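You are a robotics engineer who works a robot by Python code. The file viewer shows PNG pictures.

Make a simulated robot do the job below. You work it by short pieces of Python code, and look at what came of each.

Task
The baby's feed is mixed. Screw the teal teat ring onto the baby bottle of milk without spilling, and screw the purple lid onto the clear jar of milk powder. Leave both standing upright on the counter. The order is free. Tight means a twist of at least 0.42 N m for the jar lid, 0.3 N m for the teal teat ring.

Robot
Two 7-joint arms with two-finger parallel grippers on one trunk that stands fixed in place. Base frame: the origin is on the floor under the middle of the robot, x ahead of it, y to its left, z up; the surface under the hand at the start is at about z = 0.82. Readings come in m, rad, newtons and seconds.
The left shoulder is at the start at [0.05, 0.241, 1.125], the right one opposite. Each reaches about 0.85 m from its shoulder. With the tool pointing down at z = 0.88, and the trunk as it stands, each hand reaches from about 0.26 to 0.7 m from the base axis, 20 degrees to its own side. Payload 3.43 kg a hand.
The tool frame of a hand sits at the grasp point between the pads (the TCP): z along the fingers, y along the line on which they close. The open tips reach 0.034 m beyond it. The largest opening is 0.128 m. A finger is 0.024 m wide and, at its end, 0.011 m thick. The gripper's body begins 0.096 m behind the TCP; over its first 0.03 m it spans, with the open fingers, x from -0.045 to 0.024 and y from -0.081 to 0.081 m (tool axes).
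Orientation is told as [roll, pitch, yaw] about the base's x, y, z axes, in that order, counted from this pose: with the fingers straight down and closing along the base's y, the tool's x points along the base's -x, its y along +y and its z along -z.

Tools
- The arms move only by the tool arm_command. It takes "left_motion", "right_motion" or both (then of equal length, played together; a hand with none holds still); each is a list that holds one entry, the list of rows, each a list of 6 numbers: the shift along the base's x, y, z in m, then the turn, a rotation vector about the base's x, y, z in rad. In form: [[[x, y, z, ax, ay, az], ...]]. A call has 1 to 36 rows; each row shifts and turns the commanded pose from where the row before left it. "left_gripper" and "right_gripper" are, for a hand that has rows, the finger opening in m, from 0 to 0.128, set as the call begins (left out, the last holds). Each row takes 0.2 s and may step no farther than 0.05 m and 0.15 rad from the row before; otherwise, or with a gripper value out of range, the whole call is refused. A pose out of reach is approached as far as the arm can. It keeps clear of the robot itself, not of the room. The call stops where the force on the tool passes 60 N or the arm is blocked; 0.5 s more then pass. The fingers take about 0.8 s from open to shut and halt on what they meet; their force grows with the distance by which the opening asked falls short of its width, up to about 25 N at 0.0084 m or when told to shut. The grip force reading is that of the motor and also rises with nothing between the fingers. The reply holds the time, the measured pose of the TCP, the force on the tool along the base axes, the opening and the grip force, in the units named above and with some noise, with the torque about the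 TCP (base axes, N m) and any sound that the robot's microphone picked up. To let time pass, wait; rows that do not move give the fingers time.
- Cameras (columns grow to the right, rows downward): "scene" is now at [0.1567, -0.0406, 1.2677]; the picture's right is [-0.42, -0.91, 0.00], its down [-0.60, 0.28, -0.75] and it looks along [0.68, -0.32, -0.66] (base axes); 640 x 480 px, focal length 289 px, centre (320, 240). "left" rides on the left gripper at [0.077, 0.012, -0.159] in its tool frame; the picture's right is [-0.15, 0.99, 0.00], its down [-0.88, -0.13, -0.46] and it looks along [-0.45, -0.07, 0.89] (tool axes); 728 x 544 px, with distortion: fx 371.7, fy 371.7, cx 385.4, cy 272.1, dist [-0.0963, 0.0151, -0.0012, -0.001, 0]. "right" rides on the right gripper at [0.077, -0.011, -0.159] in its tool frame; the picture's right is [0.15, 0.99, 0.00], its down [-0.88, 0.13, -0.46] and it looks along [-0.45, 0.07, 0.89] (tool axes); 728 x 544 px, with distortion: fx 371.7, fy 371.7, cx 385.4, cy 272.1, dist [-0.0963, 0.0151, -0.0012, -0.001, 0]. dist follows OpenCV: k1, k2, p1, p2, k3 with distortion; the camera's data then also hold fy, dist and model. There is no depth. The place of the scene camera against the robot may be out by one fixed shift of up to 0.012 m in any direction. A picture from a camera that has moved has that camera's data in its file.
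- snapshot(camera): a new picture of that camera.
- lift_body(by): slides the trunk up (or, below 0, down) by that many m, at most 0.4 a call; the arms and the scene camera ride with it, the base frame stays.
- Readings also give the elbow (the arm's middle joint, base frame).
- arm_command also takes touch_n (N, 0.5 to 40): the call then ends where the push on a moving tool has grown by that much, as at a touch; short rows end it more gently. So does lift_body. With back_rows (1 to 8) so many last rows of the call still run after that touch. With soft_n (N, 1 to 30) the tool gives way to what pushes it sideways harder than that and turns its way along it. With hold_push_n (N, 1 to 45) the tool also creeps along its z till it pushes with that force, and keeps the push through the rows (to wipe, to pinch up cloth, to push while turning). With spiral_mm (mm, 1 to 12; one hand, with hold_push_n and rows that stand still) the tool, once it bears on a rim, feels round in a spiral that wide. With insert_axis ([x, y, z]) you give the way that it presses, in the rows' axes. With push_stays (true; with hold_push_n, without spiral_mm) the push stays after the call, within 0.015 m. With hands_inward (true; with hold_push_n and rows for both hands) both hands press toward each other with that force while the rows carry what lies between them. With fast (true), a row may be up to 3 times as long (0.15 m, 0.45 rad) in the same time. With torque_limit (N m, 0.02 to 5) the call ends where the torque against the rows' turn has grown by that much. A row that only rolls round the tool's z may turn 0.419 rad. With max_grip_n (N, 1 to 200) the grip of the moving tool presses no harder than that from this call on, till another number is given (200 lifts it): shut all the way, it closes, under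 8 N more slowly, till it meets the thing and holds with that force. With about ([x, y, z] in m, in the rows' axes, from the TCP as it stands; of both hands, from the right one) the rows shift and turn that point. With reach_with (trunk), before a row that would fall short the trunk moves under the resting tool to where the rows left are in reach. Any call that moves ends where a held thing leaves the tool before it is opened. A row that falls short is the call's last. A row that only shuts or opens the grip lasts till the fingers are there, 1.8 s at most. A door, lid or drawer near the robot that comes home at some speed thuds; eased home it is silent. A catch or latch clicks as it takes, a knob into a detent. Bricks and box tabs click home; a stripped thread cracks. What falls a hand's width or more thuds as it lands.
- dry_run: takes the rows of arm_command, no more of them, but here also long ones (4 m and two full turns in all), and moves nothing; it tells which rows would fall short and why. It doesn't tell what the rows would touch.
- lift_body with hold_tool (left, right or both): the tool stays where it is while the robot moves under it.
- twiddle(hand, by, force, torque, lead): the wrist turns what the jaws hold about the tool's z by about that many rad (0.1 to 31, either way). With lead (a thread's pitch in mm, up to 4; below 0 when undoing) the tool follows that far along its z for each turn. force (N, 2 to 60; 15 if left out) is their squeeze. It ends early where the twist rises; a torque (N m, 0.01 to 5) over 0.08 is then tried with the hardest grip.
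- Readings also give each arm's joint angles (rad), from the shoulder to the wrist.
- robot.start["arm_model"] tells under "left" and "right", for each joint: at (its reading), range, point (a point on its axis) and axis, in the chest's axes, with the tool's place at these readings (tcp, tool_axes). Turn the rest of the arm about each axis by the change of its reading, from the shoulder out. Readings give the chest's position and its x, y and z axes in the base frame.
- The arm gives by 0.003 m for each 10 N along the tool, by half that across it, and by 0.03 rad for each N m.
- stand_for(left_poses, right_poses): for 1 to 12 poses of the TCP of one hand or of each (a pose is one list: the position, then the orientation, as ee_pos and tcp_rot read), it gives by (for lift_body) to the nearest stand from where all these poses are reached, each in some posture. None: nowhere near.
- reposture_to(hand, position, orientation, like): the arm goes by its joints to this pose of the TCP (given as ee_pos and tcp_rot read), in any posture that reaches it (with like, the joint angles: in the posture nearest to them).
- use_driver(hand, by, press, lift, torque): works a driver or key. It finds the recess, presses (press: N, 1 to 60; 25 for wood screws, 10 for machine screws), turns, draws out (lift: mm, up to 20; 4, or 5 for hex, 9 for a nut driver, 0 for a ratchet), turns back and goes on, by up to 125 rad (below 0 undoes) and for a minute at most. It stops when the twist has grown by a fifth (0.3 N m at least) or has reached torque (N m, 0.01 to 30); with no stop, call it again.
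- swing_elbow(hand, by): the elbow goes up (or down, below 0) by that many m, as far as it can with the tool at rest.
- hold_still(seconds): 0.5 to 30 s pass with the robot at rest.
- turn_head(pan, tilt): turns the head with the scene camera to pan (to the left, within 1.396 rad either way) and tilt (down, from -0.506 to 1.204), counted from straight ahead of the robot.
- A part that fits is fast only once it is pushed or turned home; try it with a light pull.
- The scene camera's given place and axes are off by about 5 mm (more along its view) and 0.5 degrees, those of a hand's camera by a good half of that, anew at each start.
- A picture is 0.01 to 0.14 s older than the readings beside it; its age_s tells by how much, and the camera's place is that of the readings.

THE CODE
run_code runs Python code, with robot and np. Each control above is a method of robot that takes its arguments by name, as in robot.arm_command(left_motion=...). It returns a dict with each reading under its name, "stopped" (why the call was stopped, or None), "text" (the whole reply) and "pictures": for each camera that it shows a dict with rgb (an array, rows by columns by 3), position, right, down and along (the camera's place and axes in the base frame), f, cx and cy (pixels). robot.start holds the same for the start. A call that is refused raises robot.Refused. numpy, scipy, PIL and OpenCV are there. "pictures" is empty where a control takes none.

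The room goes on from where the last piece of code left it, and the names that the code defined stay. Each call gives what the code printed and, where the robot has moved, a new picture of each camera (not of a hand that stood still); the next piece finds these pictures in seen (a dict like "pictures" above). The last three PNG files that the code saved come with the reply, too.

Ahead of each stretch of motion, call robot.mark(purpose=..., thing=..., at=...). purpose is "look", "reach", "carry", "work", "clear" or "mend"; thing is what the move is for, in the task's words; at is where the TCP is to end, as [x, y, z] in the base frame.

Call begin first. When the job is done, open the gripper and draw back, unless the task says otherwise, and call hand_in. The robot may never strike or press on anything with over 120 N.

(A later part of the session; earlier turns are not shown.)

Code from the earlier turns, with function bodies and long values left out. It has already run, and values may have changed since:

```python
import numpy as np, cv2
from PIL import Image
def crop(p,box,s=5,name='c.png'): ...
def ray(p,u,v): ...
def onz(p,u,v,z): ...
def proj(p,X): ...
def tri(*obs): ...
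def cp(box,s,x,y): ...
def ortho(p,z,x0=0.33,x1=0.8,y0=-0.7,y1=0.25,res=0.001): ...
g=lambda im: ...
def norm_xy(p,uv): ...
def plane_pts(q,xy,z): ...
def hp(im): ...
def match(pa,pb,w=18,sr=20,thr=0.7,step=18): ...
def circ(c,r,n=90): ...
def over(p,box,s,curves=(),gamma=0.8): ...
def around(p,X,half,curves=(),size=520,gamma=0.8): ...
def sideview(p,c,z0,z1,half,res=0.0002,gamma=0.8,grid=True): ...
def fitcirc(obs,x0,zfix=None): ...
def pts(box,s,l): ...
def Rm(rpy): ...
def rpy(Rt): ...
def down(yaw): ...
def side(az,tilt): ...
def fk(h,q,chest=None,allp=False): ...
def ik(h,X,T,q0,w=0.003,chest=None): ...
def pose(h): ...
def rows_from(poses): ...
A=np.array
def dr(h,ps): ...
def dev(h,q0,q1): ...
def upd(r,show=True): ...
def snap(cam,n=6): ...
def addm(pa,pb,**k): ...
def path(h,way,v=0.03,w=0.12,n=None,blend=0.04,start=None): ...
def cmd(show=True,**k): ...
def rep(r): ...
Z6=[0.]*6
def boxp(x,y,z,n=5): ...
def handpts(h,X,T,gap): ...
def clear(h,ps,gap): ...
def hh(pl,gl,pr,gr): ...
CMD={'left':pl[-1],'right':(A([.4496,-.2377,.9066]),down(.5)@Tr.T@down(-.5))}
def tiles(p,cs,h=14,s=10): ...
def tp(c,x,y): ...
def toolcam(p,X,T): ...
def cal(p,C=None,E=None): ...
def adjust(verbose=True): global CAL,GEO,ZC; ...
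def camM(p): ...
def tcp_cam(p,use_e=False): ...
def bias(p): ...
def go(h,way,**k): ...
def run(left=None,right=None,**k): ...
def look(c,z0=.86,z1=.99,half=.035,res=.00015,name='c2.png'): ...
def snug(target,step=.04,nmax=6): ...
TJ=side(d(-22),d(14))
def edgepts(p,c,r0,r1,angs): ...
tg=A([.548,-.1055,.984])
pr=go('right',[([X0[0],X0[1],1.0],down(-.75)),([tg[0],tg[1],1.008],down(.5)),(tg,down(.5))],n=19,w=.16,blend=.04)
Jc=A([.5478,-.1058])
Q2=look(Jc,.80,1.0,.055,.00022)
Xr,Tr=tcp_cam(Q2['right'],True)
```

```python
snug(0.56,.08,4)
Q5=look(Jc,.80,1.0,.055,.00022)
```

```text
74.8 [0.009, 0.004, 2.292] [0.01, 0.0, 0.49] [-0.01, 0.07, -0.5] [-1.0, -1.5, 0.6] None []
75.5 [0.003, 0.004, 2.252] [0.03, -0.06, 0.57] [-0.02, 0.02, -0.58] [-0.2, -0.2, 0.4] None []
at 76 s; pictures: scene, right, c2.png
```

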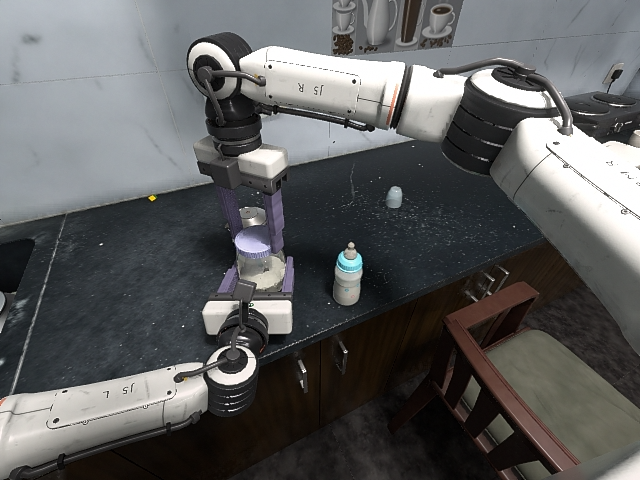

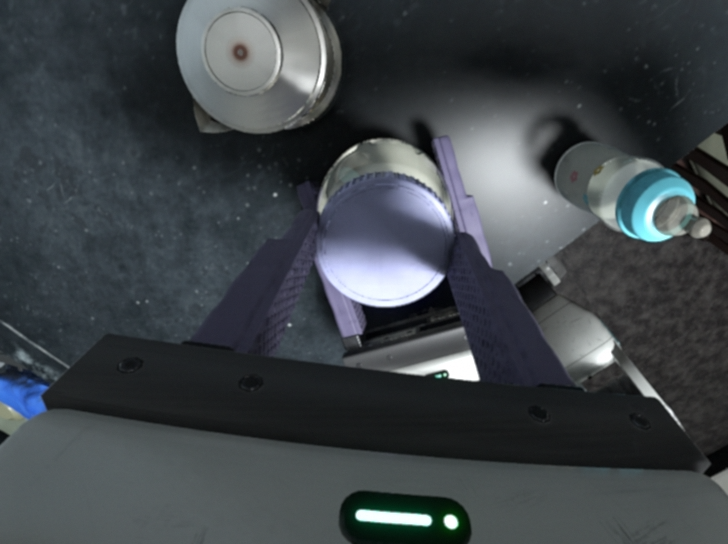

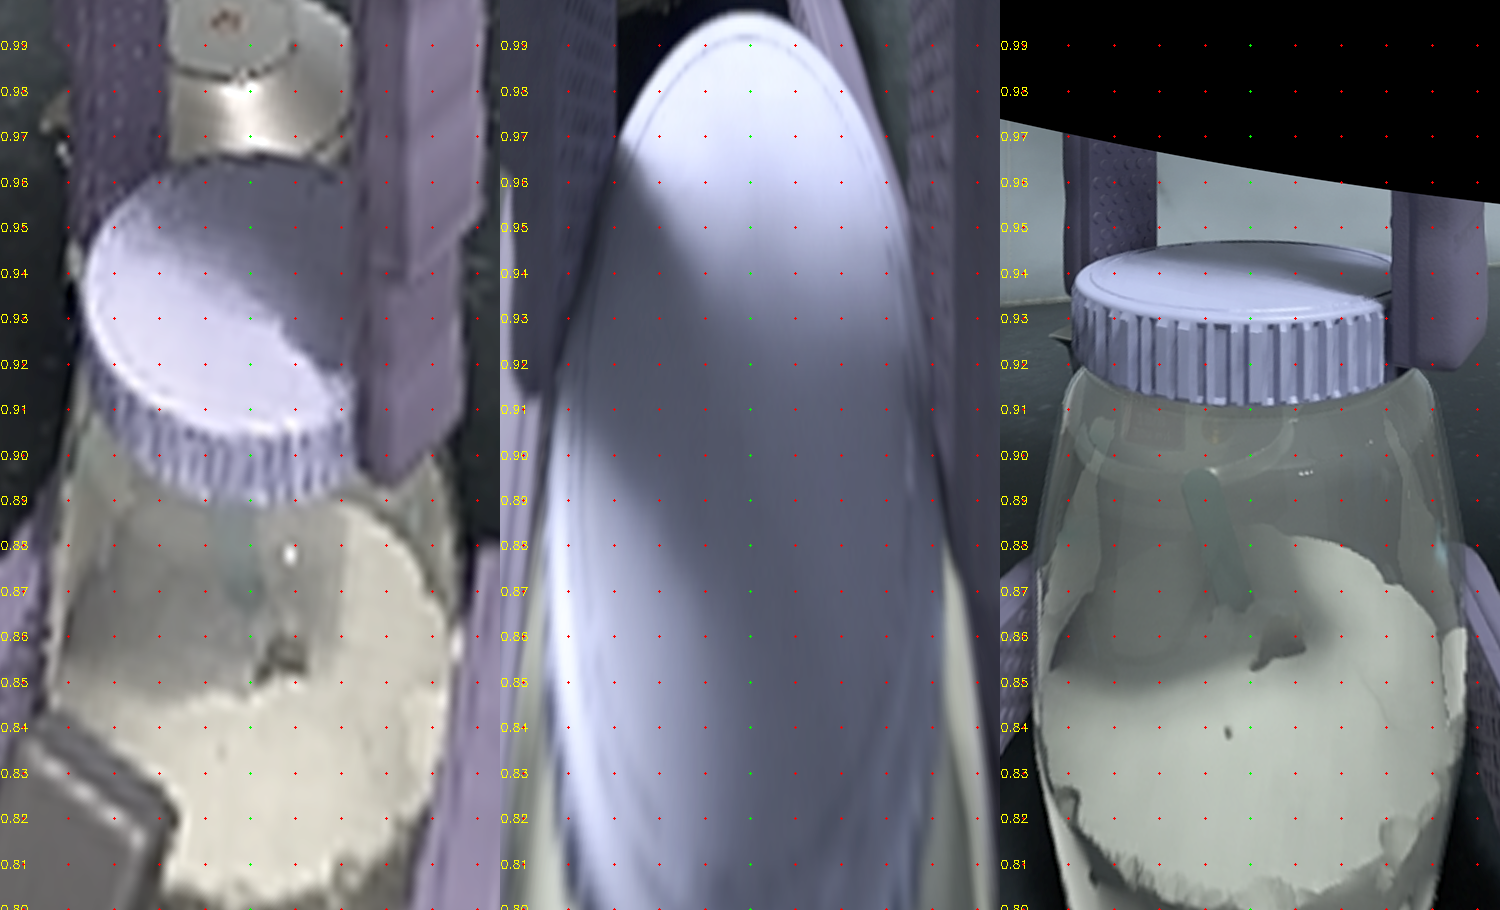

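```python
CMD['right']=pose('right'); X,T=CMD['right']
pr=go('right',[(X+[0,0,.05],T),(X+[-.005,-.035,.11],T)],n=11)
XL=CMD['left'][0]
pl=go('left',[(XL-.085*TJ[:,2],TJ),(XL-.14*TJ[:,2]+[0,.02,.01],TJ)],n=9); pl=[pl[0]]*2+pl
print(clear('left',pl,.118),hh(pl,.118,pr,.1))
t=robot.dry_run(left_motion=[rows_from(pl)],right_motion=[rows_from(pr)])['text']; print(t)
if t.startswith('every'):
    robot.mark(purpose='clear',thing='purple lid and clear jar',at=pr[-1][0].tolist())
    cmd(right=[Z6],right_gripper=0.1,show=False)
    run(left=pl,right=pr,left_gripper=.118)
    F={c:snap(c) for c in ('scene','right','left')}
    Image.fromarray(np.hstack([sideview(F['scene'],Jc,.78,1.0,.055,res=.0003),sideview(F['left'],Jc,.78,1.0,.055,res=.0003),sideview(F['scene'],(.4493,-.238),.78,1.0,.045,res=.0003),sideview(F['left'],(.4493,-.238),.78,1.0,.045,res=.0003)])).save('c2.png')
```

```text
{'jar': 0.014, 'pot': 0.033, 'lid': 0.053, 'bottle': 0.056, 'teat': 0.071, 'counter': 0.018} 0.048
every row is in reach
clock: 81.6
left_ee_pos: [0.4202, -0.0345, 0.9002]
left_tcp_rot: [-0.005, 1.32, 2.727]
left_ft_force: [-0.4, 0.4, -0.2]
left_wrist_torque: [-0.02, 0.0, 0.02]
left_finger_gap: 0.118
left_grip_force: 0.1
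left_joint angles: [1.169, 0.363, -1.913, 2.272, -0.349, -1.573, -1.468]
right_ee_pos: [0.5421, -0.1389, 1.0753]
right_tcp_rot: [0.006, 0.003, 2.243]
right_ft_force: [0.3, 0.3, -0.3]
right_wrist_torque: [-0.01, 0.01, 0.06]
right_finger_gap: 0.0997
right_grip_force: 0.1
right_joint angles: [1.932, 0.358, -1.562, 1.124, -1.321, 1.84, 1.7]
left joints allow a turn about the tool's z of: [2.443, -3.316]
right joints allow a turn about the tool's z of: [1.396, -4.712] 
--
at 82 s; pictures: scene, right, left, c2.png
```

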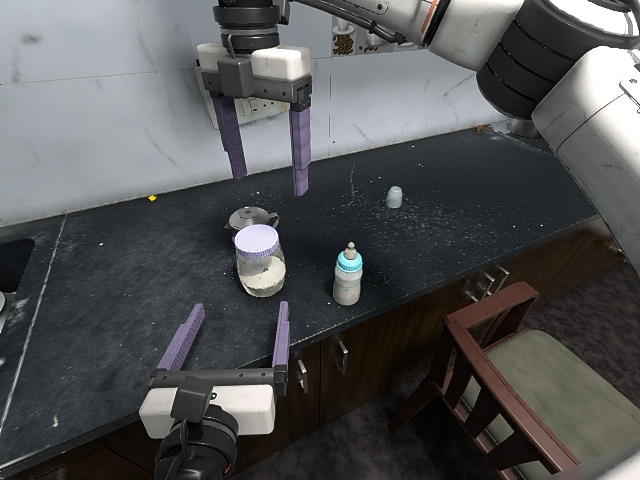

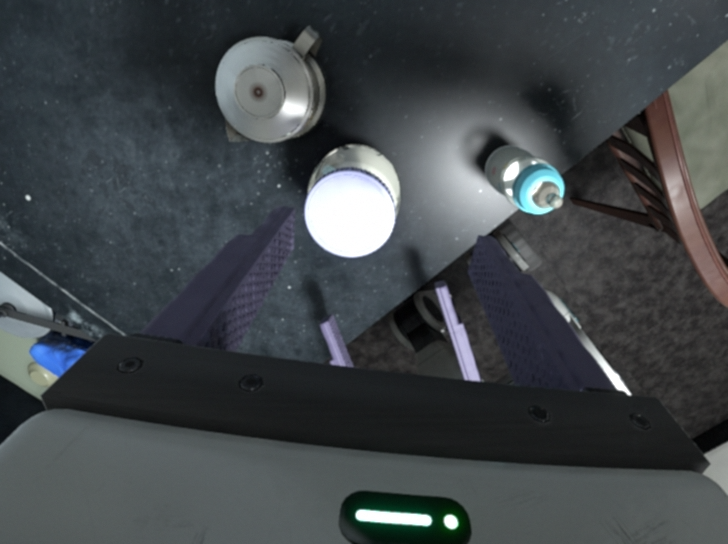

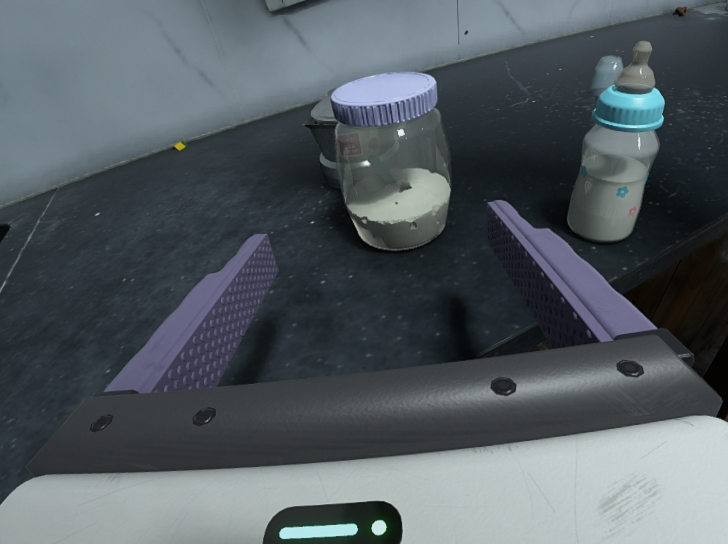

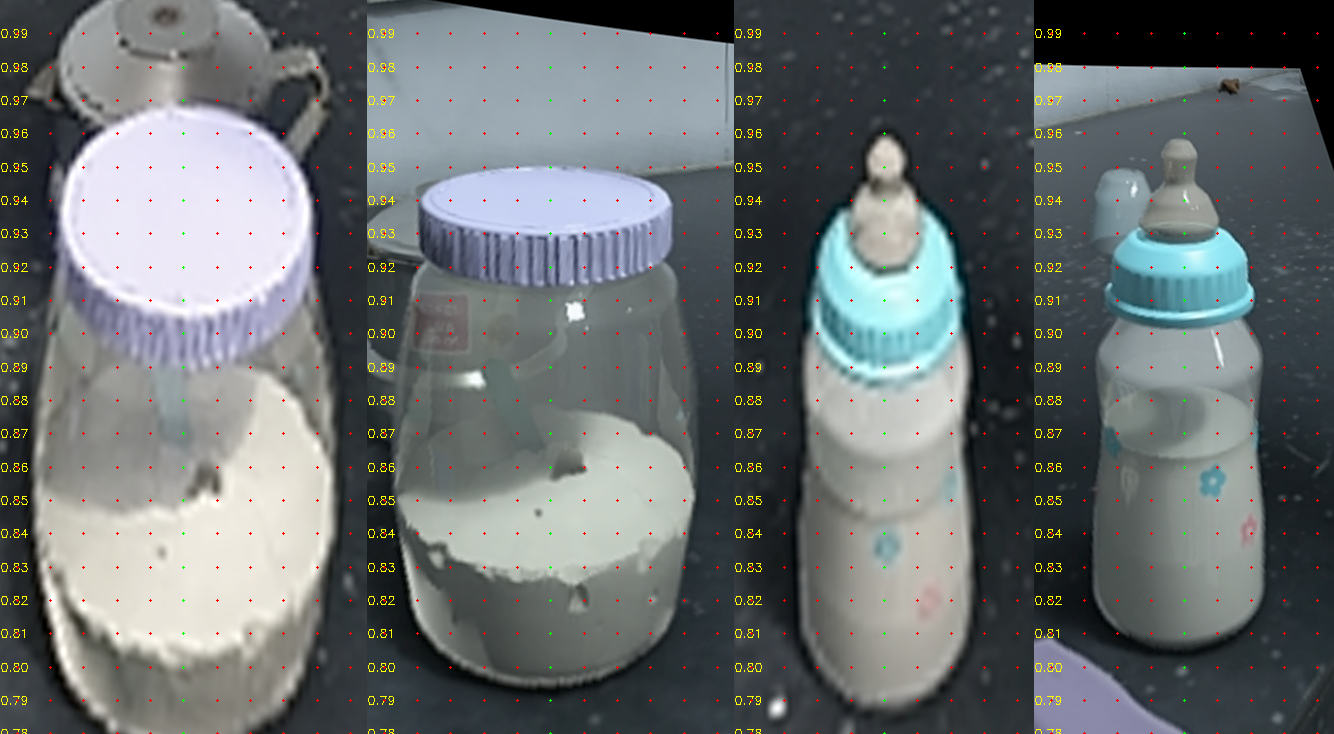

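Request:
hand_in()

```text
Handed in.
```

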